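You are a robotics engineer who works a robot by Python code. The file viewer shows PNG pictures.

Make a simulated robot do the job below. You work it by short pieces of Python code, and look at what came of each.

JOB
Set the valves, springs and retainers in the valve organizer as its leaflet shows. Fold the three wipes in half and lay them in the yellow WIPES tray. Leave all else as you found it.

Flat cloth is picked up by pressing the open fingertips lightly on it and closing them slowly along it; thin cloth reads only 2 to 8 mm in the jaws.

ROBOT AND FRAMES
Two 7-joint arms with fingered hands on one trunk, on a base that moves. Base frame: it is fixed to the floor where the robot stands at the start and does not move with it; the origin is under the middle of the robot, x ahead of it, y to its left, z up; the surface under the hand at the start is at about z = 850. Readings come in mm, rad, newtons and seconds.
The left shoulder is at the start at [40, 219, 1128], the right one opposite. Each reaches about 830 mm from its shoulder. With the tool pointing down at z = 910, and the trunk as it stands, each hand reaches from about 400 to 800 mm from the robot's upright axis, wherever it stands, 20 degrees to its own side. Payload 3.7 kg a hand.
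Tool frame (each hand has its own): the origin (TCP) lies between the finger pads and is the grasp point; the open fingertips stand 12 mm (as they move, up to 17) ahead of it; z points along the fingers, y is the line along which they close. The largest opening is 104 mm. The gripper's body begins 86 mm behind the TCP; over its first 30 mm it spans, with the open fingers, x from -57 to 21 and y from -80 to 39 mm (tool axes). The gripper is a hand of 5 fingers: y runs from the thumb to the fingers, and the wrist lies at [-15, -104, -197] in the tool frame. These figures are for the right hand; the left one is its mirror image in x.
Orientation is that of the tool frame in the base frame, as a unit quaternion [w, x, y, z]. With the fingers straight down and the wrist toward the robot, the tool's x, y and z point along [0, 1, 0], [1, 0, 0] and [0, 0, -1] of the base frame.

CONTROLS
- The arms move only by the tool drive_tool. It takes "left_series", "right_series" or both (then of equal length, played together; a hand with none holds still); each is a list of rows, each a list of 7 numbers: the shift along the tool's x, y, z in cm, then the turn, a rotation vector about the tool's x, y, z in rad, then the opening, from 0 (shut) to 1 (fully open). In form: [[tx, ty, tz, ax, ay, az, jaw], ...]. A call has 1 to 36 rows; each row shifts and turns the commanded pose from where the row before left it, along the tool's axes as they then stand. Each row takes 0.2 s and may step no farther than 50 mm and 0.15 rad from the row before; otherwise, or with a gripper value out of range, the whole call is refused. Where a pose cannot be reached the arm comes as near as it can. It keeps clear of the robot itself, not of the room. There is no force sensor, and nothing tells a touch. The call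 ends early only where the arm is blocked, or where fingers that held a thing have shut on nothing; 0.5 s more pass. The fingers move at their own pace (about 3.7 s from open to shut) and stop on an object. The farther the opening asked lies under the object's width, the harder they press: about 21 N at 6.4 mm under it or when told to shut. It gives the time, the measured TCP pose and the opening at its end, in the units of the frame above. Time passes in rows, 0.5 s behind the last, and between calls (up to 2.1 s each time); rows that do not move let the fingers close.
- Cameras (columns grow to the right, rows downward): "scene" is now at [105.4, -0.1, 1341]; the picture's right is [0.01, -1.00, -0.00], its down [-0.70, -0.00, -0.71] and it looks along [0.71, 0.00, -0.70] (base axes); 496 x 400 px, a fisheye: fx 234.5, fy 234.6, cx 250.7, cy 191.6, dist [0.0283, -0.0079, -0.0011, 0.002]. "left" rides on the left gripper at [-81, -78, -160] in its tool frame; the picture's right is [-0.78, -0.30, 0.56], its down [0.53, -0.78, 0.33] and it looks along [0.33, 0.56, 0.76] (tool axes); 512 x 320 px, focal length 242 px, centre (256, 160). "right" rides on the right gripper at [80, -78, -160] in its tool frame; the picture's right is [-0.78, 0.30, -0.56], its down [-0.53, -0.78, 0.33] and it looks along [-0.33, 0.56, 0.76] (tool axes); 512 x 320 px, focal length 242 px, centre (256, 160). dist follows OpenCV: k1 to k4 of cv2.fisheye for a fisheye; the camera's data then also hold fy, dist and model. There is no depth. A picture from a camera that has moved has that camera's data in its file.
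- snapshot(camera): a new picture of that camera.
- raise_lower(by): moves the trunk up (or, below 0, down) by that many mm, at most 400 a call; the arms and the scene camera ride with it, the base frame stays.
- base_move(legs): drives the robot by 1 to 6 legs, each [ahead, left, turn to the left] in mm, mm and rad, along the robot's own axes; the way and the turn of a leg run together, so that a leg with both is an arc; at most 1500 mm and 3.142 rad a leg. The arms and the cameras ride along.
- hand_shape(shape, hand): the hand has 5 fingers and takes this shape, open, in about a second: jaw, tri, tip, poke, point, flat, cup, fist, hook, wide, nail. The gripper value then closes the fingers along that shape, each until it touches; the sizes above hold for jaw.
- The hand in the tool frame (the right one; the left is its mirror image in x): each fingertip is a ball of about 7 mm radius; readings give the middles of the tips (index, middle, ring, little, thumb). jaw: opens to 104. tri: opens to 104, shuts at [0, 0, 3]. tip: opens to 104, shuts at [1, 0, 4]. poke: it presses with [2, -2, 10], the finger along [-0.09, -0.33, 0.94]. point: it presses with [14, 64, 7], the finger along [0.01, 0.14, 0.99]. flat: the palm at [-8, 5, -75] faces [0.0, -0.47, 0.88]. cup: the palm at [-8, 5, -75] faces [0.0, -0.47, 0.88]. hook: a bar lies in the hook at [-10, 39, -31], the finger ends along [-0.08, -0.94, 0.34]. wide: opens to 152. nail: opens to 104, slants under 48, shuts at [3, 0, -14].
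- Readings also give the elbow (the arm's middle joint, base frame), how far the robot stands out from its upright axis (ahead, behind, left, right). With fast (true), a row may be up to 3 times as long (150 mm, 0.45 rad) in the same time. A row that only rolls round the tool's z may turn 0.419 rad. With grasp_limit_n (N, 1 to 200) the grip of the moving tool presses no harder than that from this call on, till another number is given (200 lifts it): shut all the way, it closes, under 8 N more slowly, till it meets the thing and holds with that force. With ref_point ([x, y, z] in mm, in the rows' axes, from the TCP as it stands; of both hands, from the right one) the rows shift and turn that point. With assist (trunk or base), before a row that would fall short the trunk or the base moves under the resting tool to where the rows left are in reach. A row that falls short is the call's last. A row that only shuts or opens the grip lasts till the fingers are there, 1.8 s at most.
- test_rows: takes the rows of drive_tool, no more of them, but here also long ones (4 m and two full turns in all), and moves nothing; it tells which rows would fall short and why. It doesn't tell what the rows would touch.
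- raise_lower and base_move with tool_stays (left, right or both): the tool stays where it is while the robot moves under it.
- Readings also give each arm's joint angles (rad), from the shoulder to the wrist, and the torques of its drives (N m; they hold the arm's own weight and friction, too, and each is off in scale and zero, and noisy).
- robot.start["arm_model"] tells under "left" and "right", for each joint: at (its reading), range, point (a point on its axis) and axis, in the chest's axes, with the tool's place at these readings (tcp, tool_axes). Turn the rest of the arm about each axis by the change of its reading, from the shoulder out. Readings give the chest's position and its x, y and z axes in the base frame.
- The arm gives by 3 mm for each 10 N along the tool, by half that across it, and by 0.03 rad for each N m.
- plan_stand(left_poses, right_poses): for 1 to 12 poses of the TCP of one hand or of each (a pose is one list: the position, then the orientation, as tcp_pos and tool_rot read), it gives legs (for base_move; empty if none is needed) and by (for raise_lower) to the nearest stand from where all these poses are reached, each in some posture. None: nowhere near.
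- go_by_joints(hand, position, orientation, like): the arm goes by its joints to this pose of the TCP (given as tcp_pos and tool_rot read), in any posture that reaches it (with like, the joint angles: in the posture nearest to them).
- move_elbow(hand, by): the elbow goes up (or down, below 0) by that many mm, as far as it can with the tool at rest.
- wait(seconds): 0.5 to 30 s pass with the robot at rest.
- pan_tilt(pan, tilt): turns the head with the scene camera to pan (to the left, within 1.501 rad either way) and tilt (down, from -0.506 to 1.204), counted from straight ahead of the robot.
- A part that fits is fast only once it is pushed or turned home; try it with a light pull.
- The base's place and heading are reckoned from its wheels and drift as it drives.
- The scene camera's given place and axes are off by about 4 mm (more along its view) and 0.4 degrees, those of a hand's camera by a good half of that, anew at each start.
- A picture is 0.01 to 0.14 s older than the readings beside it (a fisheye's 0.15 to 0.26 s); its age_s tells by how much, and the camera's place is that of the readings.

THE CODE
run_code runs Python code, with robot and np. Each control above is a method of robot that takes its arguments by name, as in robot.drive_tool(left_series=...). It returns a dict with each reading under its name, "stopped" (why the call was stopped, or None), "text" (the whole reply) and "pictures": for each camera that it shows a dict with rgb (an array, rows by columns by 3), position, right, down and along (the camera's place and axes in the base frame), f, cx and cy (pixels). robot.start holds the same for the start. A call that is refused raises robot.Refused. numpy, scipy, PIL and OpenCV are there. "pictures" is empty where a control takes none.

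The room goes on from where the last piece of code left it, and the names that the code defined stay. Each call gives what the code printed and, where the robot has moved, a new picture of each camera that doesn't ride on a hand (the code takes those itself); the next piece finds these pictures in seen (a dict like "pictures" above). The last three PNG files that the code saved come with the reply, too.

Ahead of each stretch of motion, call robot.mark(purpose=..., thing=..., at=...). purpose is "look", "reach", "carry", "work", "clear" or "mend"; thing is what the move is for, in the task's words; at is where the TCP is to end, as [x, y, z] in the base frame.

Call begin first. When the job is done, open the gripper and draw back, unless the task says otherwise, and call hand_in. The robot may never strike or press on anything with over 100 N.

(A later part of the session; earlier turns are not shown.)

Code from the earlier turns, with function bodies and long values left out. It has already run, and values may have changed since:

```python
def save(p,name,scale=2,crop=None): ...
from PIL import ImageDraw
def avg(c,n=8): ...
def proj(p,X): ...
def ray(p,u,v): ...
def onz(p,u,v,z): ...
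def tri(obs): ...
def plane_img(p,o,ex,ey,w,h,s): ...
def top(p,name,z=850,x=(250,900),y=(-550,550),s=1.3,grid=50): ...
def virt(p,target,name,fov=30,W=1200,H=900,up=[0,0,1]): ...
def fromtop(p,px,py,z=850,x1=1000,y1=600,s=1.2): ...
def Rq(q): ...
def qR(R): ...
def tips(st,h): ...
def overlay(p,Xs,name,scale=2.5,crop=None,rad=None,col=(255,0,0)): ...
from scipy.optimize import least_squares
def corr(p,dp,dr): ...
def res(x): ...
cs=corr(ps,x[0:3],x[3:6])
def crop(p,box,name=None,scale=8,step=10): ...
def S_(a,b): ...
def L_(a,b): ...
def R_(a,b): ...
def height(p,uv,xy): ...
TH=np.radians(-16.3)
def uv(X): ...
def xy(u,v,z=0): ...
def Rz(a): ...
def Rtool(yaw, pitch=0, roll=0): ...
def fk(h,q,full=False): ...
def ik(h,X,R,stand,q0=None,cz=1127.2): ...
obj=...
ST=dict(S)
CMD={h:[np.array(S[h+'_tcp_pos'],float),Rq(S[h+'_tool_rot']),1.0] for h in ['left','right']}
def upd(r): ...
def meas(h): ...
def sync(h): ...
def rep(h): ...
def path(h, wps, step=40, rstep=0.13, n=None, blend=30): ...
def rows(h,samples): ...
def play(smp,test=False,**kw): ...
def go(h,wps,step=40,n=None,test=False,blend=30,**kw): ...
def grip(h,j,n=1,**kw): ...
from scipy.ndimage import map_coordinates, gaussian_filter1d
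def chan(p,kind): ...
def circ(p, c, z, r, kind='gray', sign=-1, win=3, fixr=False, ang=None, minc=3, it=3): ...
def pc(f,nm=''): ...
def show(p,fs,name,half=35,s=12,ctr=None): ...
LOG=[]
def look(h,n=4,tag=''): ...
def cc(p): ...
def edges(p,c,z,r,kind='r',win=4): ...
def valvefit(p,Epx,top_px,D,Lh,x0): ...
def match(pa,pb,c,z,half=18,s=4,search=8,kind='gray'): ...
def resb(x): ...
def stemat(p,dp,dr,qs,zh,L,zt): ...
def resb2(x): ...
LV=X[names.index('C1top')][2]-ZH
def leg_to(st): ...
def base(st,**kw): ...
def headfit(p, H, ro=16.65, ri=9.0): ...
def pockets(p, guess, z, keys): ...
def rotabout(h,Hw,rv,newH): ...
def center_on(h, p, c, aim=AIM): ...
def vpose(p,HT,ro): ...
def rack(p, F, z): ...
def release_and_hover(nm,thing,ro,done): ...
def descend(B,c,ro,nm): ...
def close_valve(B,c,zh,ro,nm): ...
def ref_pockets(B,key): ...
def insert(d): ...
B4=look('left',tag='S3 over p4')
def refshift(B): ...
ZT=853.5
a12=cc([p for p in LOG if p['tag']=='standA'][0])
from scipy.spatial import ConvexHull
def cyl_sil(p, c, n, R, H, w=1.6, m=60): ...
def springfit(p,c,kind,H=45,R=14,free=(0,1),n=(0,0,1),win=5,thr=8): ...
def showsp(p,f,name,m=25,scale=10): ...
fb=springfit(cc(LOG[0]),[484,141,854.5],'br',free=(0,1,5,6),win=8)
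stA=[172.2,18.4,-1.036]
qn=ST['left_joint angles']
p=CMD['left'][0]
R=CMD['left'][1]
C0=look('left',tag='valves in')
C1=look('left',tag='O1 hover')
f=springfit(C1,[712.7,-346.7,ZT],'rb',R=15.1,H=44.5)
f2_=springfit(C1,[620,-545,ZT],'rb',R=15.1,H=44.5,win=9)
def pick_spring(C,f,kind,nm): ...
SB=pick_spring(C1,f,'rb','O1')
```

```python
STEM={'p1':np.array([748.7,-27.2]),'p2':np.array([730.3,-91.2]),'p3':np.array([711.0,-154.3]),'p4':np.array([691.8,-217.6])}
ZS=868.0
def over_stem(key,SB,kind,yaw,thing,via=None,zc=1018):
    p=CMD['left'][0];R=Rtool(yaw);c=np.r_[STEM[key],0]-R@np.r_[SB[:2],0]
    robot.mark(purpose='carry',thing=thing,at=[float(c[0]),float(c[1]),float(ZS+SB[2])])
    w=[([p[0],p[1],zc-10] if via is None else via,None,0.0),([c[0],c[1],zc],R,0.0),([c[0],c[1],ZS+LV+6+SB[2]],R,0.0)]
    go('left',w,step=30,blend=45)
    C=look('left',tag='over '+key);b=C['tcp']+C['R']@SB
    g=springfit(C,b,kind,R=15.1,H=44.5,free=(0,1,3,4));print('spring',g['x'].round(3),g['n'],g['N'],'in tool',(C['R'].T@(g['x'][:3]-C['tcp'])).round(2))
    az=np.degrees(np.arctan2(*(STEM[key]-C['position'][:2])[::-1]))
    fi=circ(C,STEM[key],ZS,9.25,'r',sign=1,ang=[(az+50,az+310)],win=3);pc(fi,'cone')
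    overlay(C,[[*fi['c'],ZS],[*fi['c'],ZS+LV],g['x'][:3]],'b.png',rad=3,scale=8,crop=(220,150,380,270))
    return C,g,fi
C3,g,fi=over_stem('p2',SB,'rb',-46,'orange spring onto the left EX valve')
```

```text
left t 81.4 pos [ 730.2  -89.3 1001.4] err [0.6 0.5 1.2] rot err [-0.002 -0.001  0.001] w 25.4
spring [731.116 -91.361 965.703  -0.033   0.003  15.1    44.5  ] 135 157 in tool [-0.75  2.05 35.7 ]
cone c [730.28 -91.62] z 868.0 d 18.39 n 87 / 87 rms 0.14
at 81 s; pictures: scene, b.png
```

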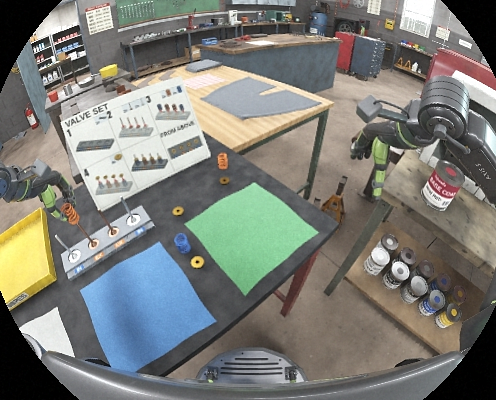

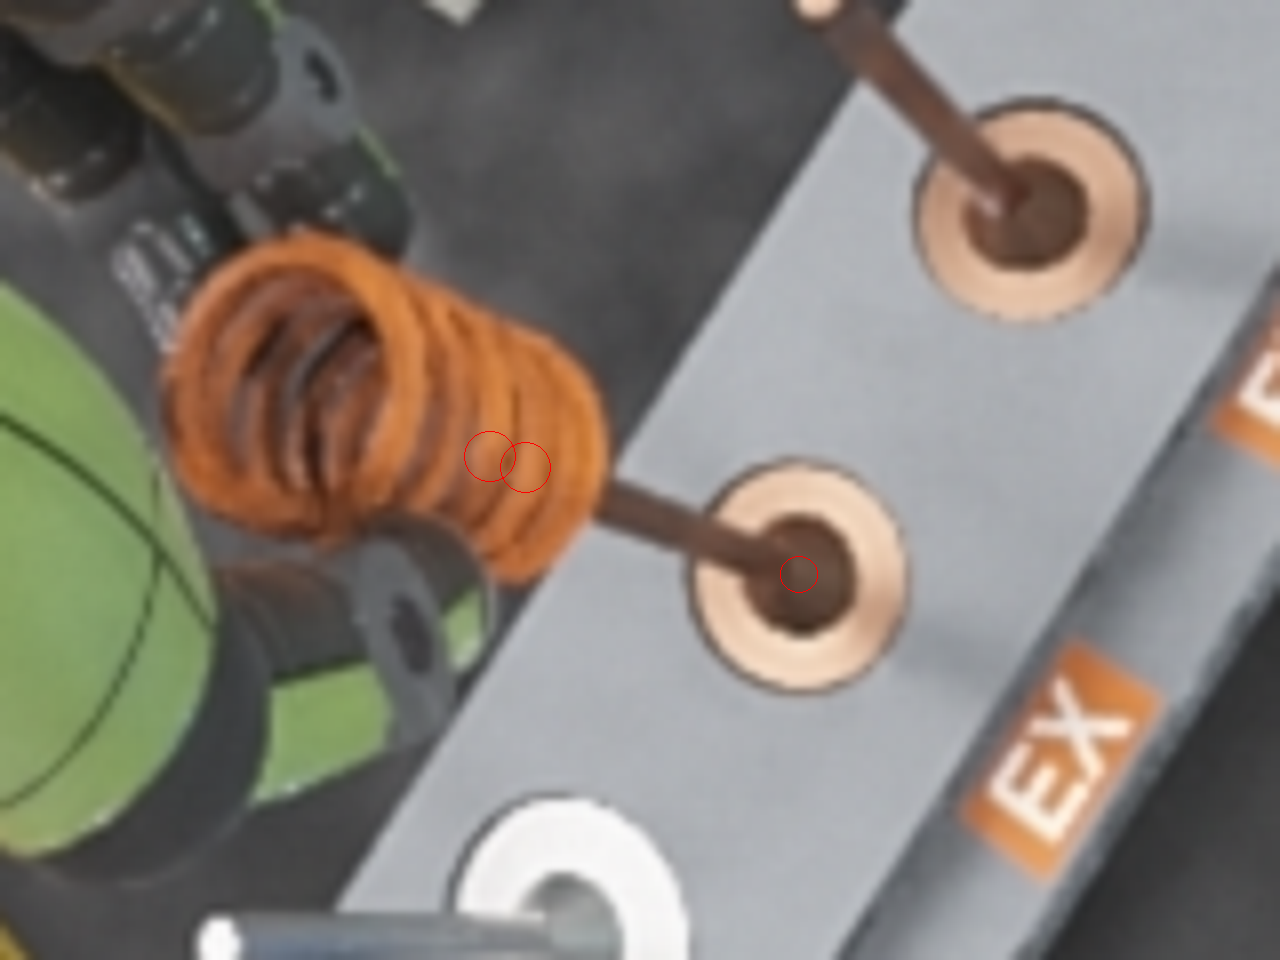

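```python
def lower_spring(C,g,fi,SB,kind):
    d=np.r_[fi['c']-g['x'][:2],ZS+0.3-g['x'][2]];p=CMD['left'][0];R=CMD['left'][1];t=p+d
    zs=np.array([.06,.2,.38,.56,.72,.85,.93,.975,1.0])
    play({'left':[(np.r_[t[:2],p[2]+d[2]*a],R,0.0) for a in zs]})
    C=look('left',tag='spring down');b=C['tcp']+C['R']@SB
    g=springfit(C,b,kind,R=15.1,H=44.5,free=(0,1,3,4));print('spring',g['x'].round(3),g['n'],g['N'],'in tool',(C['R'].T@(g['x'][:3]-C['tcp'])).round(2))
    crop(C,(190,140,350,260),'b.png',8);return C,g
C4,g=lower_spring(C3,g,fi,SB,'rb')
```

```text
left t 83.6 pos [730.  -89.9 904.3] err [1.3 0.1 1.5] rot err [-0.002 -0.001  0.001] w 24.8
spring [730.383 -91.376 868.603  -0.019  -0.001  15.1    44.5  ] 118 159 in tool [-0.72  1.26 35.7 ]
at 84 s; pictures: scene, b.png
```

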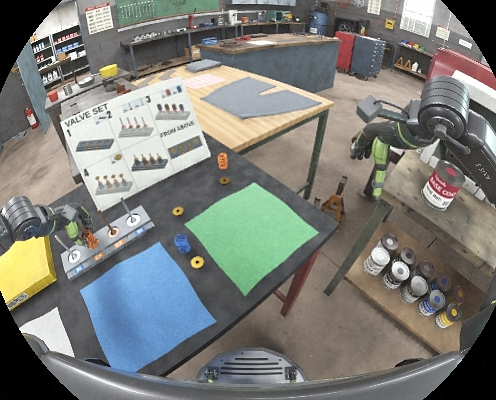

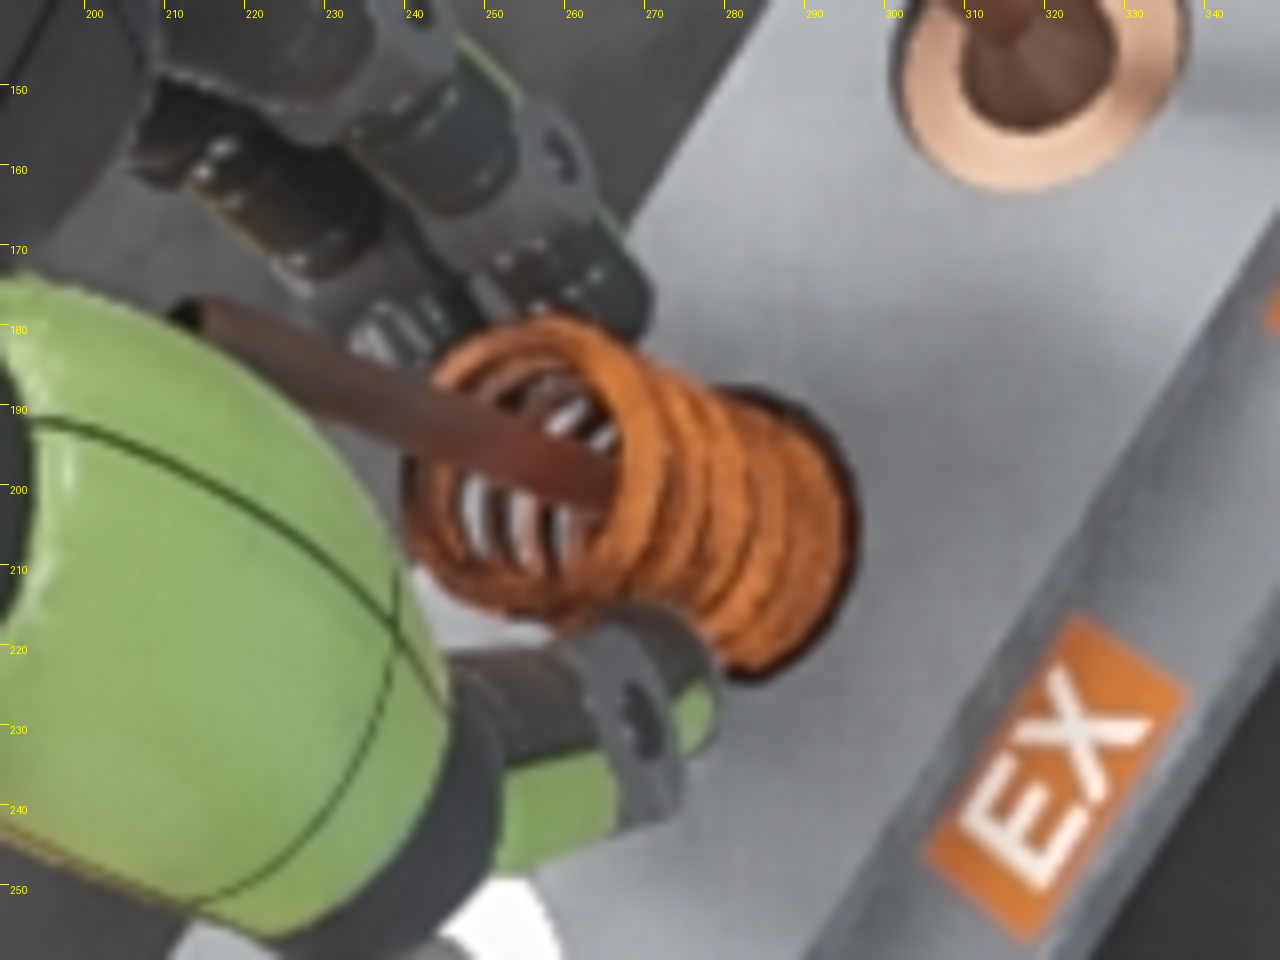

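```python
def release_to(c,yaw,done,thing,zh=935,jaw=0.5,zc=992,opn=0.42,step=36):
    p=CMD['left'][0];R=CMD['left'][1]
    robot.mark(purpose='clear',thing=done,at=[float(p[0]),float(p[1]),zc])
    grip('left',opn)
    robot.mark(purpose='reach',thing=thing,at=[float(c[0]),float(c[1]),zh-47])
    go('left',[([p[0],p[1],zc+8],R,opn),([c[0],c[1],zc],Rtool(yaw),jaw),([c[0],c[1],zh],Rtool(yaw),jaw)],step=step,blend=26)
    C=look('left',tag='hover '+thing);save(C,'a.png',2.5);return C
C1=release_to(obj['O2'],-64,'orange spring on its valve','far orange spring')
f=springfit(C1,[*obj['O2'],ZT],'rb',R=15.1,H=44.5);print(f['x'].round(2),f['n'],f['N']);showsp(C1,f,'b.png')
print(springfit(C1,f['x'][:3],'rb',R=15.1,H=44.5,free=(0,1,2))['x'])
```

```text
left t 85.1 pos [729.9 -90.  904.7] err [1.2 0.  1.9] rot err [-0.002 -0.001  0.001] w 43.6
left t 90.0 pos [ 623.7 -546.1  936.9] err [ 2.2 -0.2  1.9] rot err [-0.004  0.001  0.002] w 50.6
[ 620.65 -546.16  853.5     0.      0.     15.1    44.5 ] 125 132
[ 620.9966 -546.2911  852.7182    0.        0.       15.1      44.5   ]
at 90 s; pictures: scene, a.png, b.png
```

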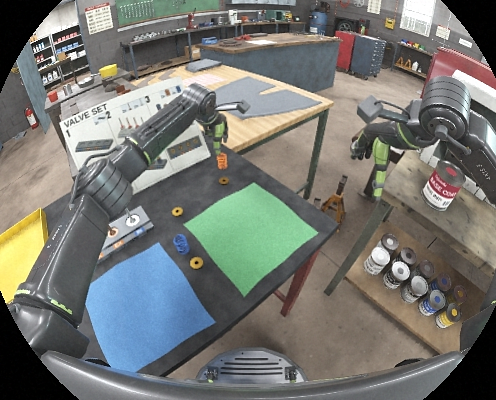

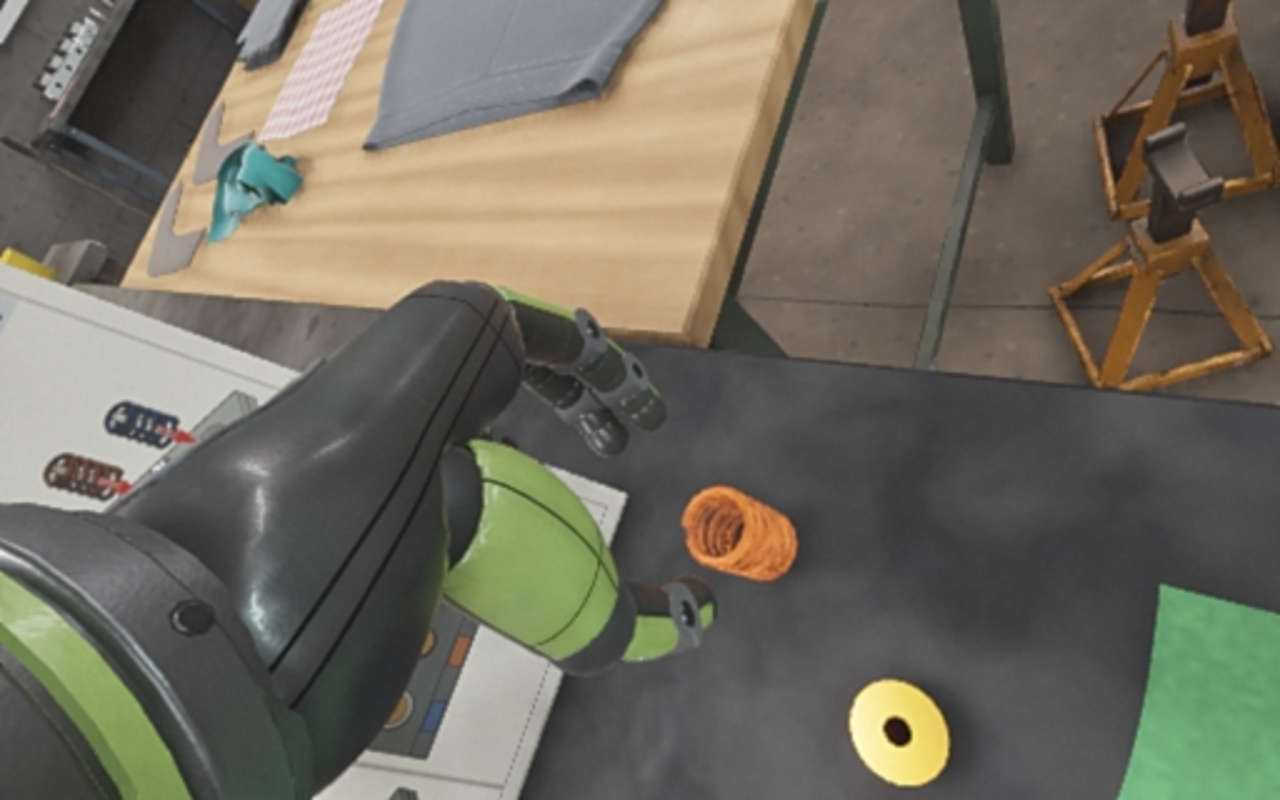

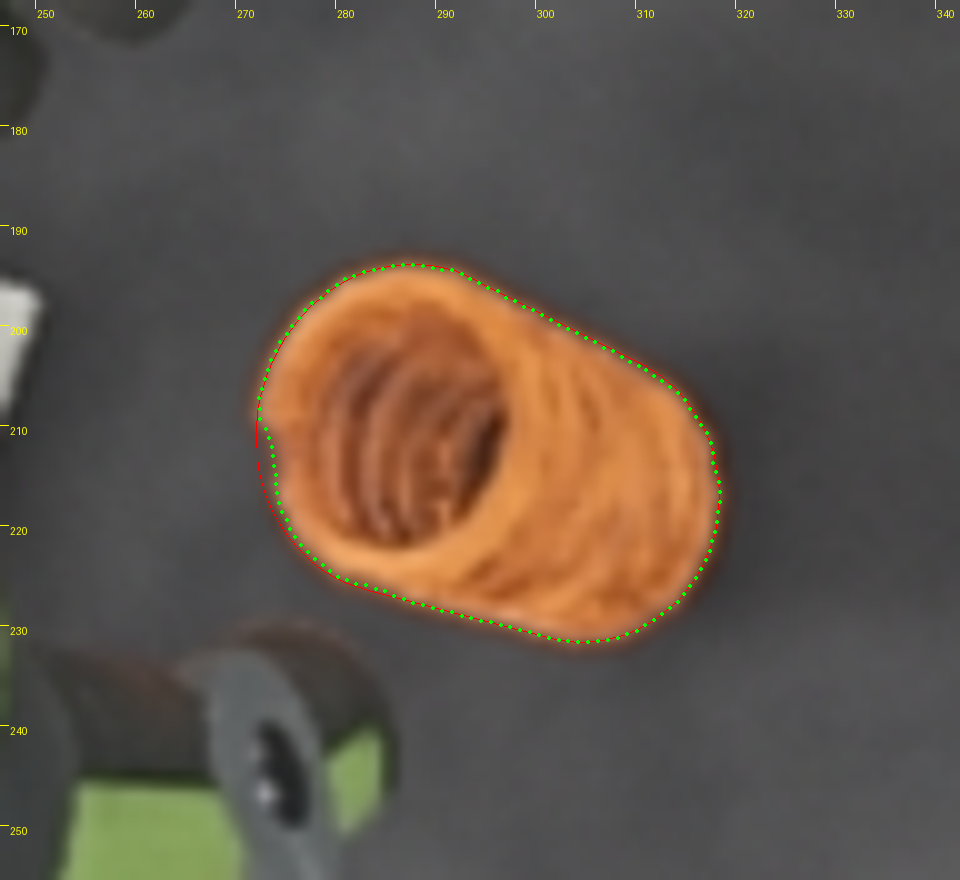

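```python
g_=onz(C1,899/2.5-.5,732/2.5-.5,862.3);fr=circ(C1,g_,862.3,15,'yel');pc(fr,'ret3');obj['R3']=fr['c']
SB=pick_spring(C1,f,'rb','O2')
if 22<ST['left_width']<32 and np.linalg.norm(SB[:2])<4:
    p=CMD['left'][0]
    C3,g,fi=over_stem('p3',SB,'rb',-46,'orange spring onto the right EX valve',via=[p[0]-5,p[1]+12,985],zc=1020)
```

```text
ret3 c [ 569.67 -483.44] z 862.3 d 31.29 n 88 / 90 rms 0.13
left t 93.3 pos [ 619.7 -545.9  889.2] err [ 1.8 -1.   1.2] rot err [-0.002 -0.     0.002] w 23.8
[ 621.046 -547.328  853.5      0.003   -0.018   15.1     44.5  ] 112 160 [[-9.2, 19.2, 4.3], [8.5, 17.4, 4.3], [24.7, -7.6, -62.2], [36.3, -7.5, -68.0], [0.4, -19.4, 3.4]]
spring bottom in tool [ 0.6   1.81 35.7 ]
left t 98.4 pos [ 710.4 -154.4 1001.1] err [ 1.1 -1.   0.9] rot err [-0.002 -0.001  0.005] w 23.2
spring [ 711.266 -155.179  965.4      0.033   -0.016   15.1     44.5  ] 116 161 in tool [ 0.1  1.1 35.7]
cone c [ 711.36 -154.75] z 868.0 d 18.37 n 87 / 87 rms 0.11
at 98 s; pictures: scene, b.png
```

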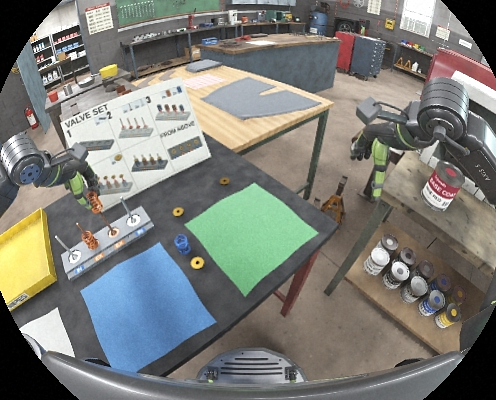

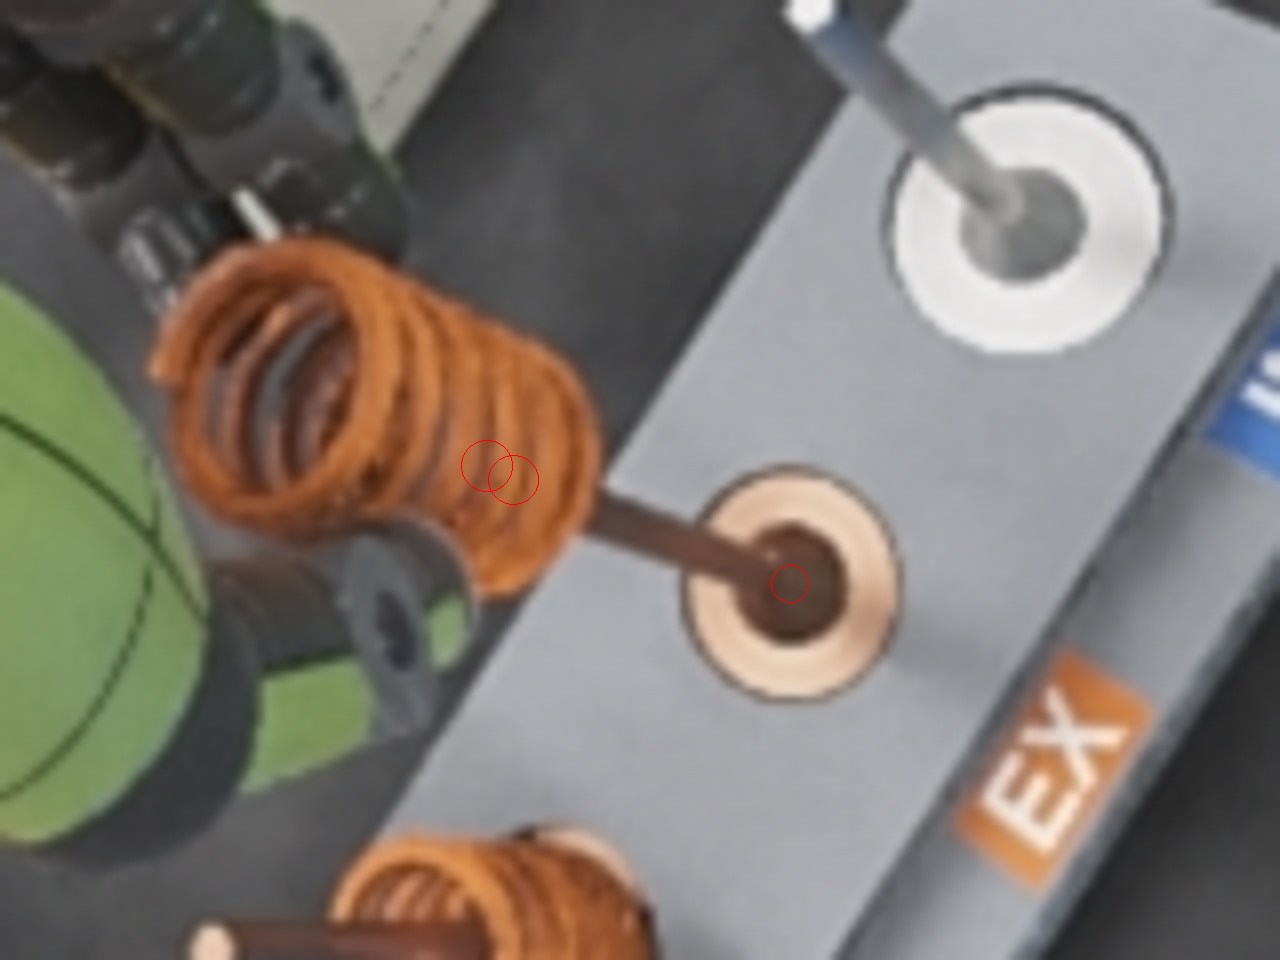

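```python
C4,g=lower_spring(C3,g,fi,SB,'rb')
e=meas('left')[0]-CMD['left'][0]
if e[2]<3 and np.linalg.norm(g['x'][:2]-fi['c'])<2:
    C1=release_to([514,-235],-68,'orange spring on its valve','right blue spring',step=30)
    f=springfit(C1,[514,-235,ZT],'br',R=15.1,H=44.5,win=8);print(f['x'].round(2),f['n'],f['N']);showsp(C1,f,'c.png')
    print(springfit(C1,f['x'][:3],'br',R=15.1,H=44.5,free=(0,1,5,6))['x'])
```

```text
left t 100.5 pos [ 710.  -153.9  903.5] err [ 0.6 -0.9  0.4] rot err [-0.001 -0.003  0.003] w 24.8
spring [ 710.725 -154.821  867.802    0.044   -0.02    15.1     44.5  ] 108 161 in tool [-0.16  1.07 35.7 ]
left t 102.0 pos [ 710.2 -153.8  904.1] err [ 0.8 -0.8  1. ] rot err [-0.001 -0.003  0.005] w 44.0
left t 105.2 pos [ 514.7 -236.3  935.6] err [ 0.7 -1.3  0.6] rot err [-0.004 -0.003  0.   ] w 51.2
[ 518.28 -238.18  853.5     0.      0.     15.1    44.5 ] 118 132
[ 518.1874 -238.2165  853.5       0.        0.       14.8528   44.2759]
at 105 s; pictures: scene, b.png, a.png, c.png
```

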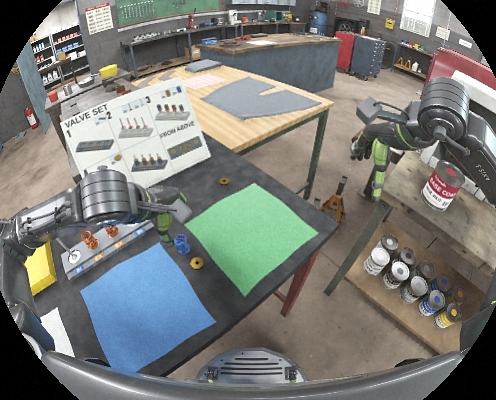

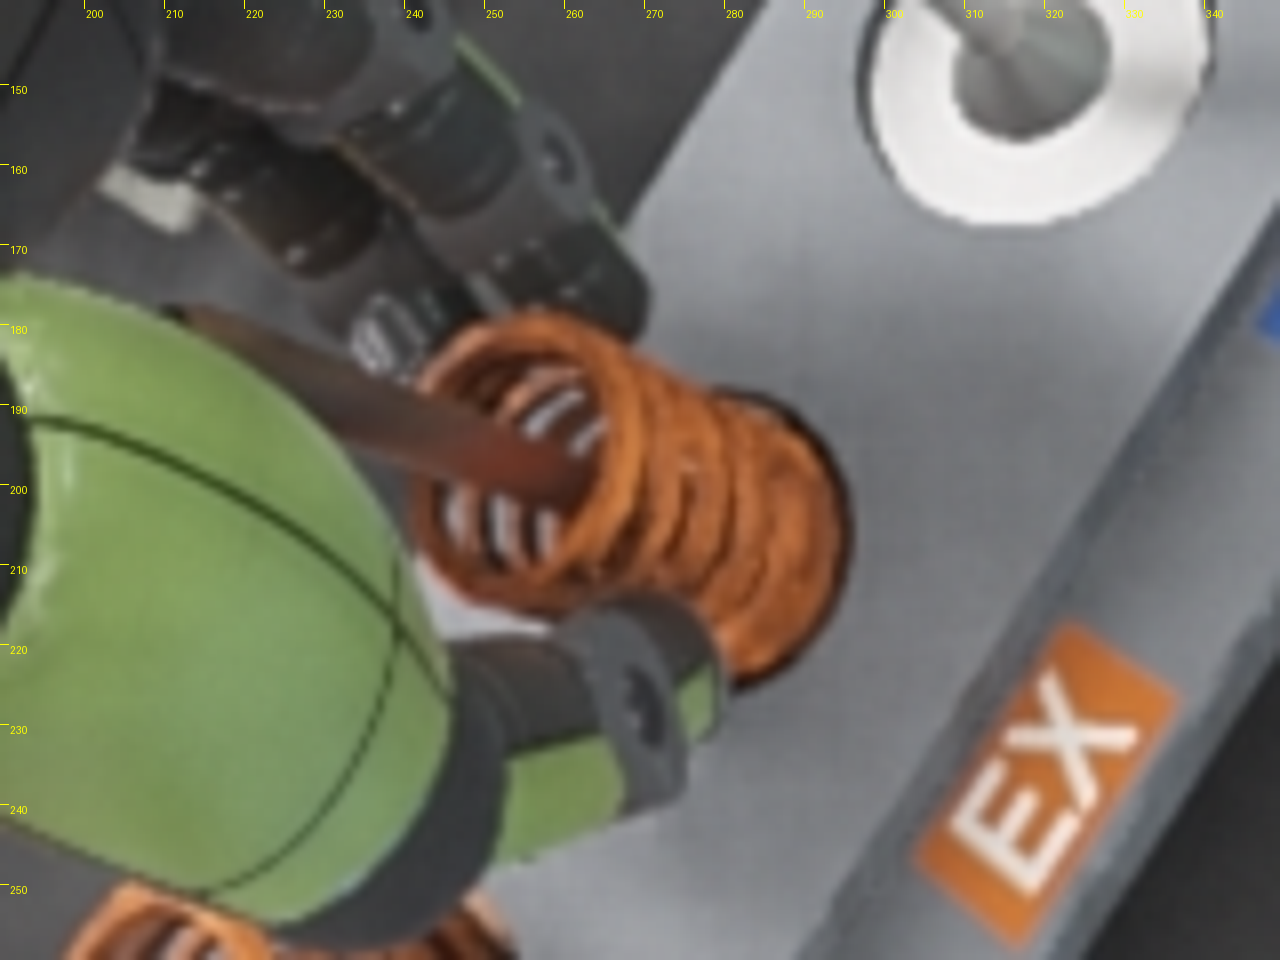

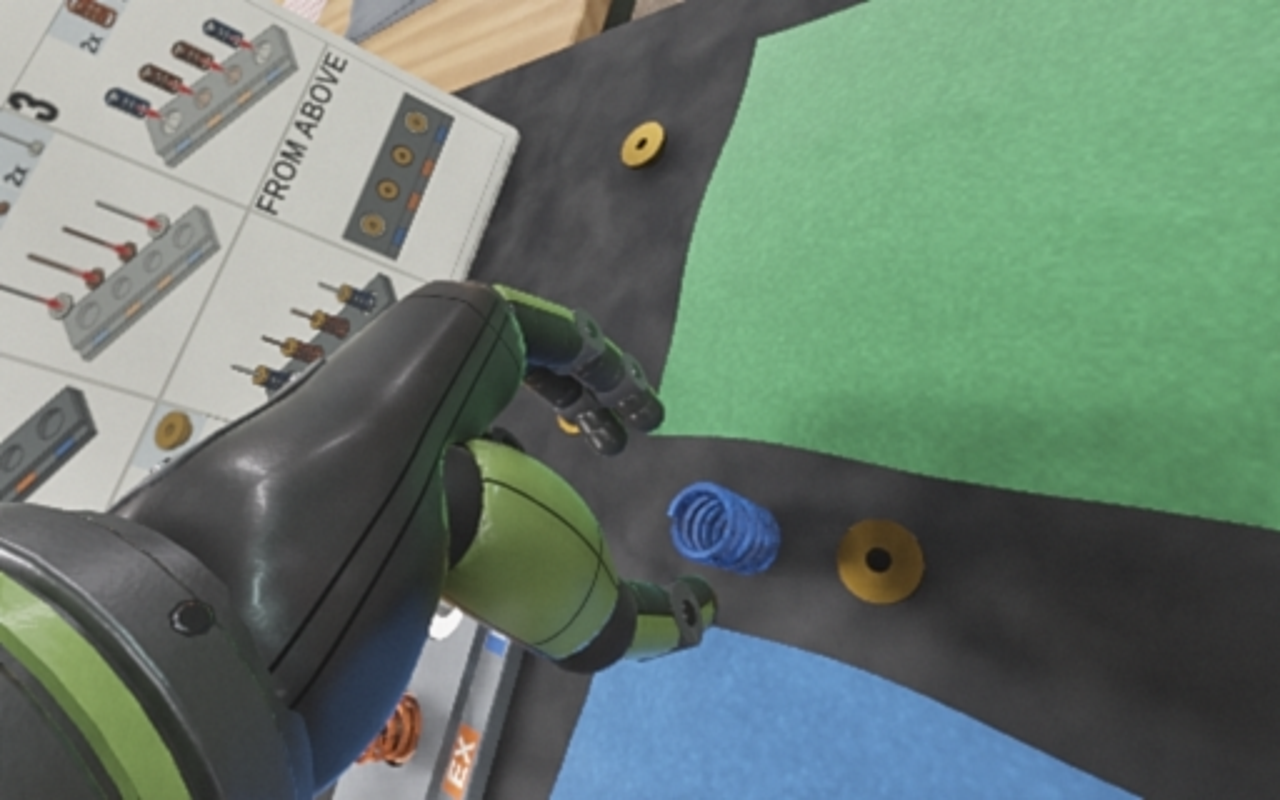

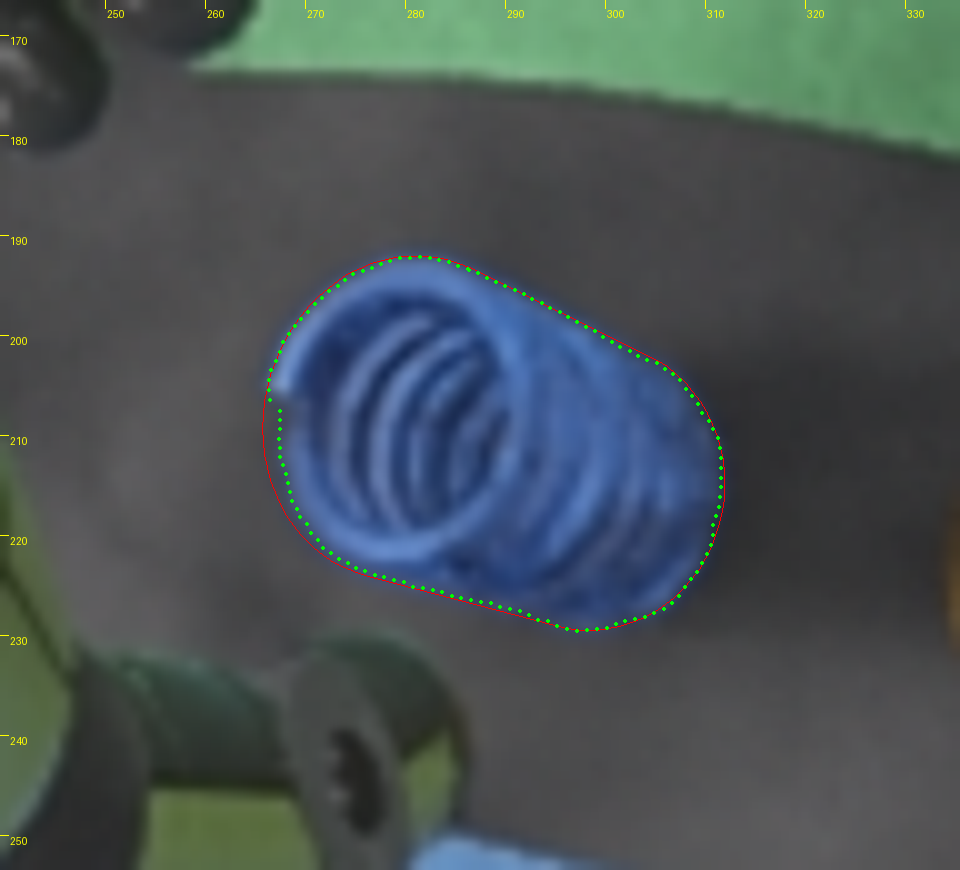

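```python
g_=onz(C1,880/2.5-.5,561/2.5-.5,862.3);fr=circ(C1,g_,862.3,15.5,'yel');pc(fr,'ret1');obj['R1']=fr['c']
fr=circ(B4,[608.8,-315.7],862.3,15.5,'yel');pc(fr,'ret2');obj['R2']=fr['c']
print(ST['left_elbow'])
SB=pick_spring(C1,f,'br','B2')
if 22<ST['left_width']<32 and np.linalg.norm(SB[:2])<4:
    p=CMD['left'][0]
    C3,g,fi=over_stem('p4',SB,'br',-46,'blue spring onto the right IN valve',via=[p[0]+15,p[1],1005],zc=1020)
```

```text
ret1 c [ 463.87 -224.48] z 862.3 d 29.97 n 90 / 90 rms 0.16
ret2 c [ 609.14 -315.37] z 862.3 d 30.43 n 90 / 90 rms 0.08
[690.0, 70.0, 1066.9]
left t 108.5 pos [ 517.6 -237.1  888.7] err [ 0.5 -1.3  0.7] rot err [-0.001 -0.004  0.   ] w 25.4
[ 519.636 -238.848  853.5     -0.049    0.008   15.1     44.5  ] 108 157 [[-7.5, 18.7, 4.6], [8.0, 19.6, 3.8], [25.1, -7.3, -62.1], [36.4, -7.7, -68.2], [-0.7, -19.7, 3.0]]
spring bottom in tool [ 1.11  2.29 35.21]
left t 111.2 pos [ 690.  -217.6  999.9] err [ 0.6 -0.9  0.2] rot err [ 0.003 -0.001  0.005] w 23.8
spring [ 692.567 -217.813  964.69    -0.116   -0.056   15.1     44.5  ] 96 153 in tool [ 1.6   1.98 35.21]
cone c [ 692.4  -217.46] z 868.0 d 18.37 n 85 / 87 rms 0.17
at 111 s; pictures: scene, b.png
```

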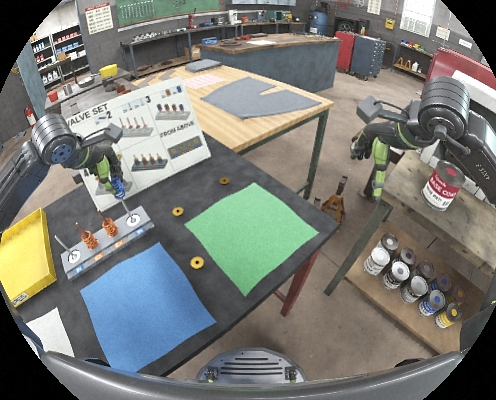

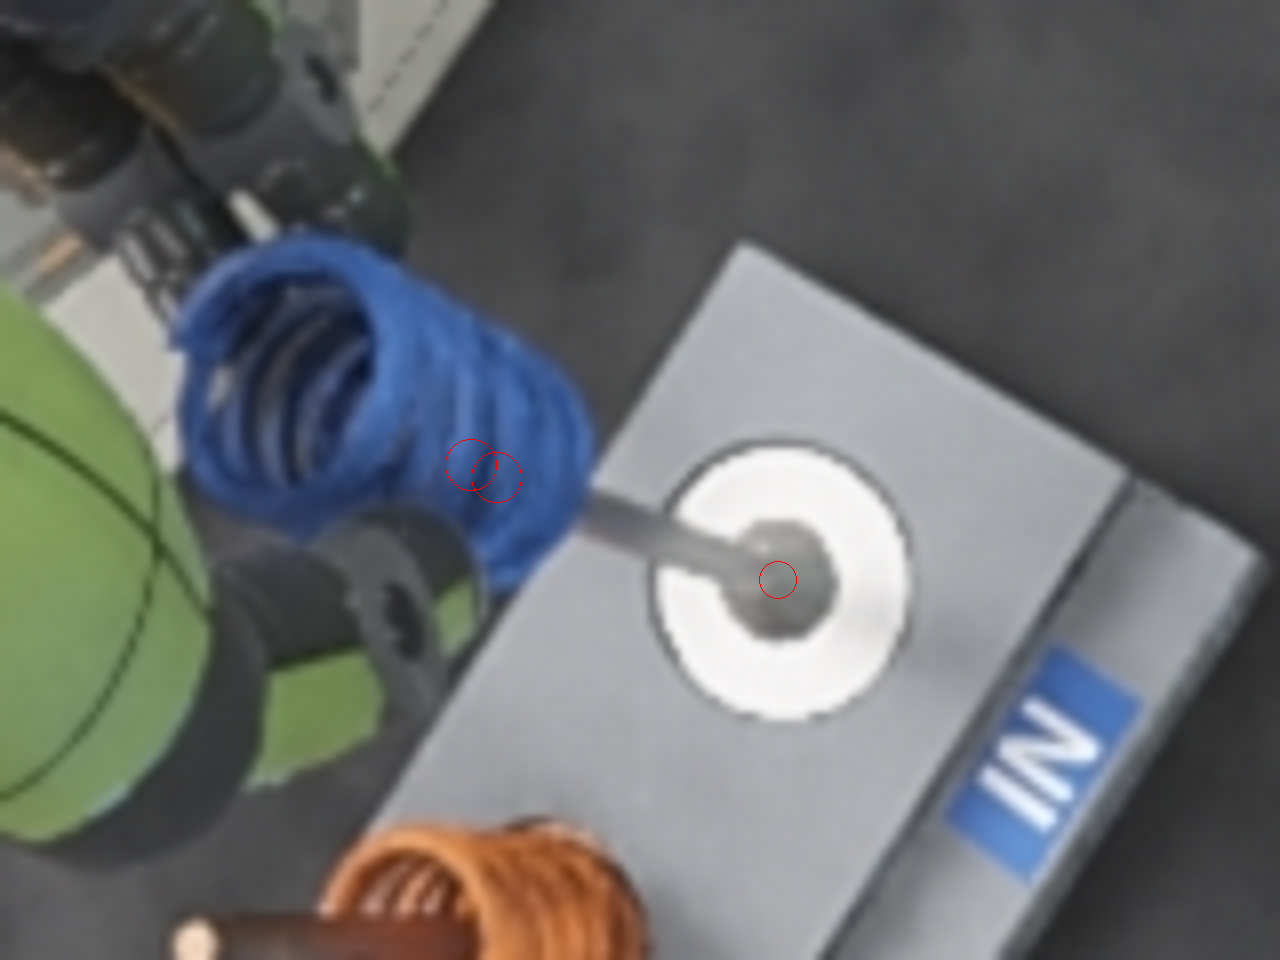

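```python
b=C3['tcp']+C3['R']@SB
g=springfit(C3,b,'br',R=14.85,H=44.3,free=(0,1,3,4));print(g['x'].round(3),g['n'],g['N'],(C3['R'].T@(g['x'][:3]-C3['tcp'])).round(2),C3['R'].T@[g['x'][3],g['x'][4],1]);showsp(C3,g,'a.png',m=15,scale=14)
g2=springfit(C3,b,'br',R=14.85,H=44.3,free=(0,1,2,3,4));print(g2['x'].round(3),g2['n'])
s_=avg('scene');crop(s_,(95,160,150,235),'b.png',14)
```

```text
[ 691.799 -217.996  964.69    -0.047   -0.043   14.85    44.3  ] 112 153 [ 0.92  1.58 35.21] [-0.0616 -0.0032 -1.0002]
[ 693.97  -218.185  960.119   -0.024   -0.047   14.85    44.3  ] 107
at 111 s; pictures: a.png, b.png
```

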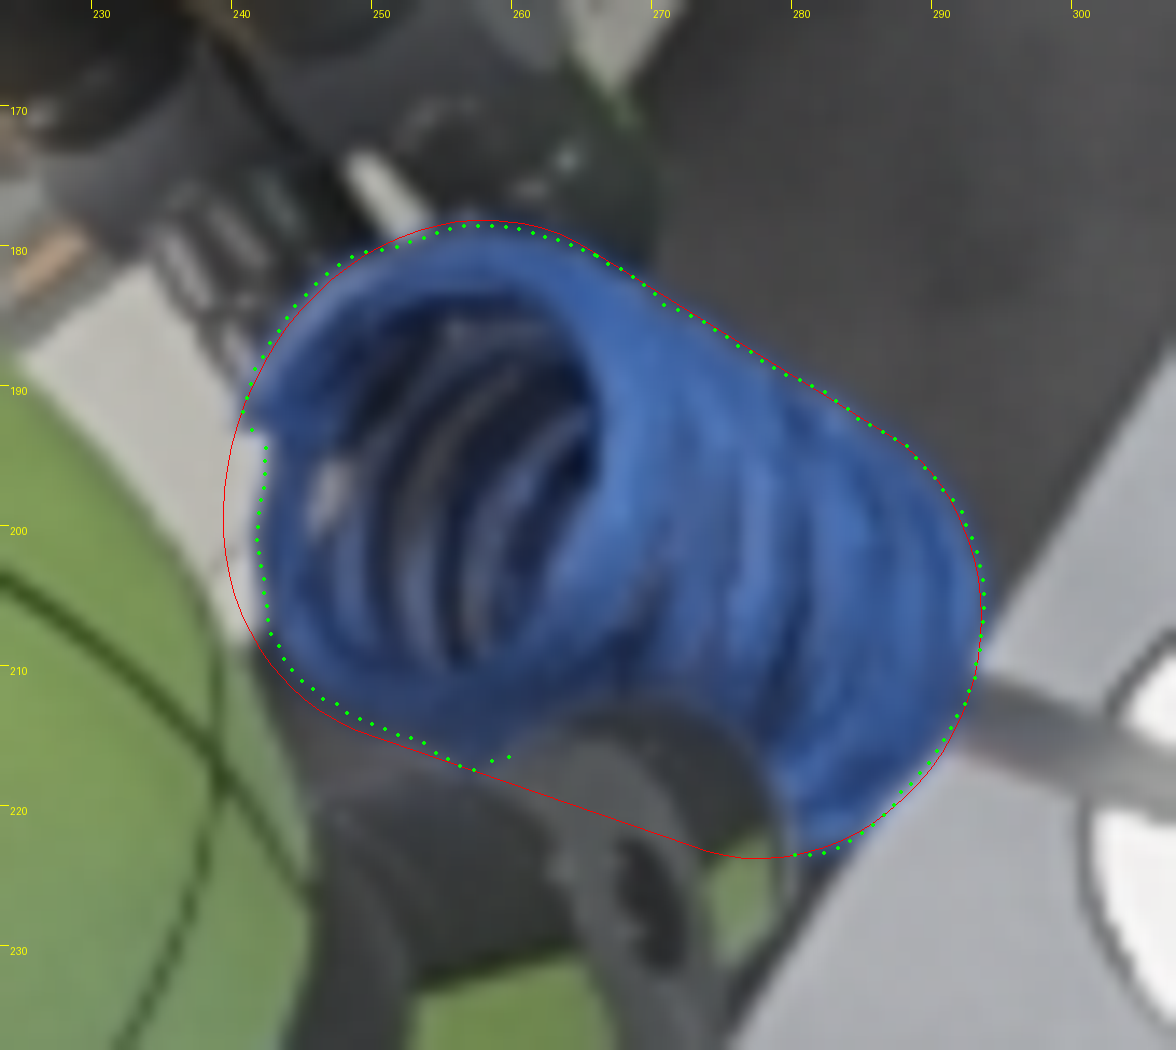

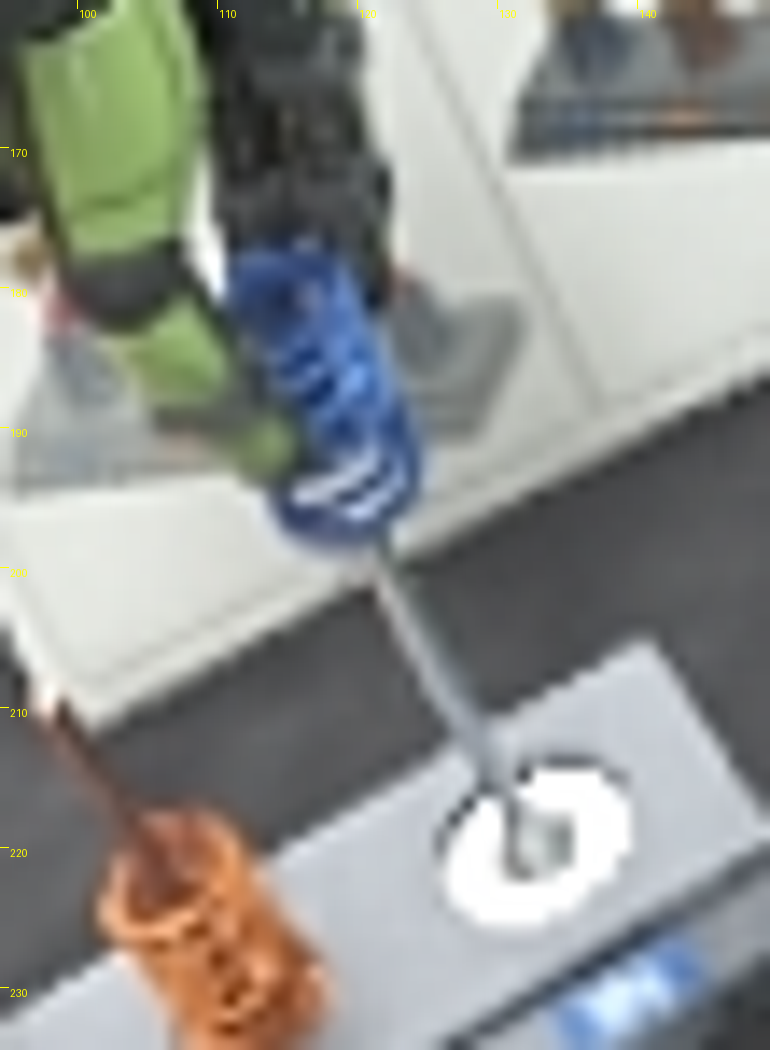

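```python
g['x'][2]-=1.0
C4,g=lower_spring(C3,g,fi,SB,'br')
# plan the next stand (nothing moves)
B1o=np.array([482.3,138.8]);old_p1=np.array([747.1,-12.4]);old_p4=None
print('old pockets',{k:uv(np.array(v)).round(1) for k,v in dict(p1=[747.1,-12.4]).items()},'new',{k:uv(v).round(1) for k,v in STEM.items()})
print({k:uv(np.array(obj[k])).round(0) for k in ['R1','R2','R3']},'blue1 old',uv(B1o),'ret4 old',uv(onz(cs,416/3-.5,514/3-.5,856)))
```

```text
left t 113.3 pos [ 690.8 -217.   905.2] err [ 0.8 -0.8  0.9] rot err [ 0.002 -0.006  0.007] w 23.8
spring [ 693.178 -217.237  870.001   -0.044   -0.04    15.1     44.5  ] 92 157 in tool [ 1.34  1.75 35.21]
old pockets {'p1': array([720.6, 197.8])} new {'p1': array([726.2, 184. ]), 'p2': array([726.5, 117.4]), 'p3': array([725.7,  51.5]), 'p4': array([725.1, -14.7])}
{'R1': array([508., -85.]), 'R2': array([ 673., -132.]), 'R3': array([ 682., -304.])} blue1 old [423.9576 268.5865] ret4 old [551.4454 575.822 ]
at 113 s; pictures: scene, b.png
```

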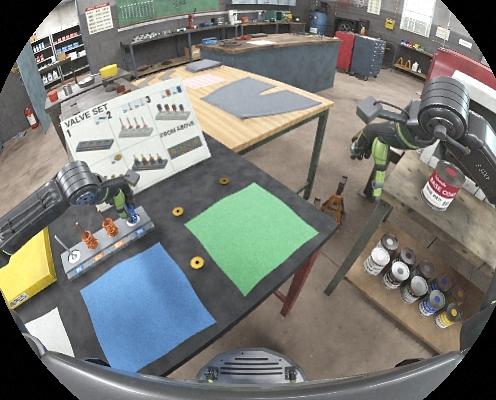

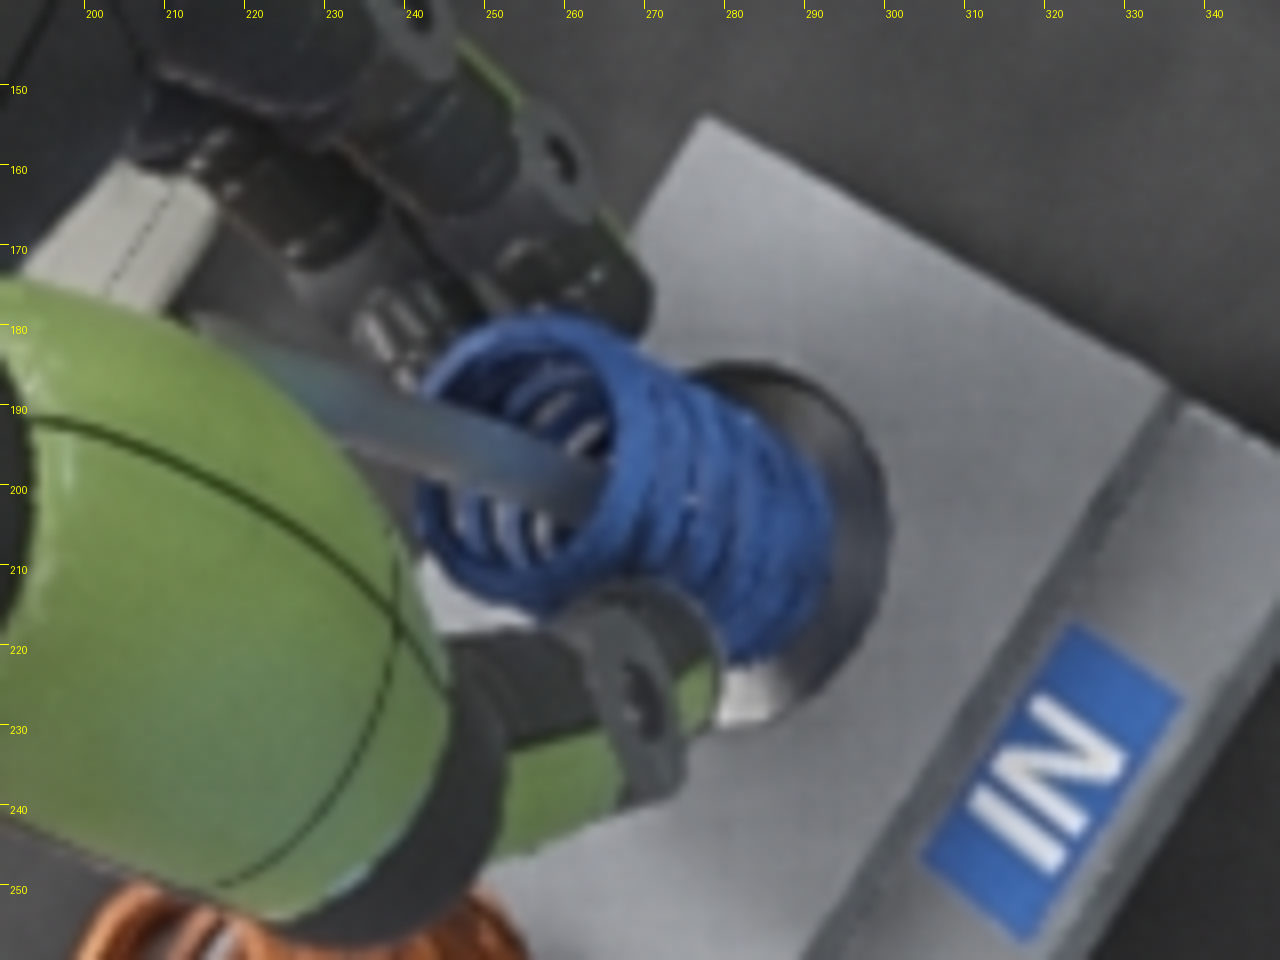

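```python
sA=avg('scene');save(sA,'a.png',4,crop=(280,100,496,400))
print('bench leg foot',uv(onz(sA,328,291,0)),'table leg R',uv(onz(sA,284,315,0)))
for z in [700,800,900]: print(z,'corner',uv(onz(sA,378,196,z)).round(0),'edge',uv(onz(sA,470,258,z)).round(0),'can foot',uv(onz(sA,436,203,z)).round(0))
def chk(h,stand,items,cz=1127,q0=None):
    for nm,(u,v,z),yaw,*rest in items:
        q,e=ik(h,xy(u,v,z),Rtool(yaw+np.degrees(TH),*rest),stand,q0,cz);el=Rz(stand[2])@fk(h,q,True)[2][3]+[stand[0],stand[1],cz]
        print(h,nm,q.round(2),'err',round(e,1),'elbow',uv(el).round(0),el[2].round(0))
for u0,v0,ph in [(120,-150,0),(90,-130,-5)]:
    st=[*xy(u0,v0)[:2],TH+np.radians(ph)];print(u0,v0,ph)
    chk('left',st,[('B1',(430,255,888),5),('B1h',(430,255,1010),5),('R4',(560,560,862),35),('R1',(508,-85,862),-45),('R2',(673,-132,862),-35),('R3',(682,-304,862),-40),('p1',(726,184,905),-20),('p1h',(726,184,1005),-20),('p4',(726,-15,920),-25)])
```

```text
bench leg foot [ 284.392  -691.5067] table leg R [ 378.3302 -394.2156]
700 corner [ 331. -823.] edge [-160. -834.] can foot [   80. -1022.]
800 corner [ 316. -695.] edge [ -99. -705.] can foot [ 105. -864.]
900 corner [ 301. -568.] edge [ -37. -575.] can foot [ 129. -705.]
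120 -150 0
left B1 [ 1.4   1.95 -1.63  2.41  1.02 -0.86  0.75] err 0.0 elbow [ 59. 371.] 1143.0
left B1h [ 1.7   1.92 -1.33  2.38  1.46 -1.31  0.57] err 0.0 elbow [ 68. 375.] 1120.0
left R4 [ 1.15  1.47 -1.34  1.08  1.43 -0.77  0.31] err 0.0 elbow [207. 383.] 1110.0
left R1 [ 1.14  0.8  -1.35  2.24  0.9  -1.15  0.67] err 0.0 elbow [374. 283.] 1033.0
left R2 [ 1.23  0.44 -1.31  1.56  0.96 -1.1   0.51] err 0.0 elbow [438. 186.] 1035.0
left R3 [ 1.3  -0.07 -1.36  1.07  0.95 -1.05  0.47] err 0.0 elbow [462.  27.] 1047.0
left p1 [ 1.2   0.92 -1.05  1.34  1.31 -1.08 -0.01] err 0.0 elbow [353. 312.] 1062.0
left p1h [ 1.37  0.89 -0.98  1.31  1.33 -1.31 -0.01] err 0.0 elbow [369. 306.] 1097.0
left p4 [ 1.3   0.6  -1.19  1.46  1.09 -1.17  0.38] err 0.0 elbow [422. 234.] 1063.0
90 -130 -5
left B1 [ 1.41  1.97 -1.64  2.42  0.97 -0.9   0.84] err 0.0 elbow [ 69. 393.] 1142.0
left B1h [ 1.7   1.93 -1.32  2.39  1.43 -1.34  0.65] err 0.0 elbow [ 79. 396.] 1120.0
left R4 [ 1.2   1.54 -1.44  1.13  1.42 -0.74  0.4 ] err 0.0 elbow [202. 398.] 1119.0
left R1 [ 1.14  0.82 -1.33  2.18  0.9  -1.15  0.68] err 0.0 elbow [377. 284.] 1036.0
left R2 [ 1.24  0.46 -1.29  1.48  0.97 -1.09  0.5 ] err 0.0 elbow [435. 185.] 1037.0
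left R3 [ 1.31 -0.07 -1.33  0.93  0.97 -1.02  0.41] err 0.0 elbow [448.  18.] 1052.0
left p1 [ 1.2   0.96 -1.05  1.31  1.3  -1.07  0.01] err 0.0 elbow [354. 318.] 1065.0
left p1h [ 1.38  0.93 -0.99  1.28  1.32 -1.3   0.01] err 0.0 elbow [369. 311.] 1100.0
left p4 [ 1.31  0.63 -1.18  1.4   1.09 -1.16  0.38] err 0.0 elbow [421. 234.] 1066.0
at 113 s; pictures: a.png
```

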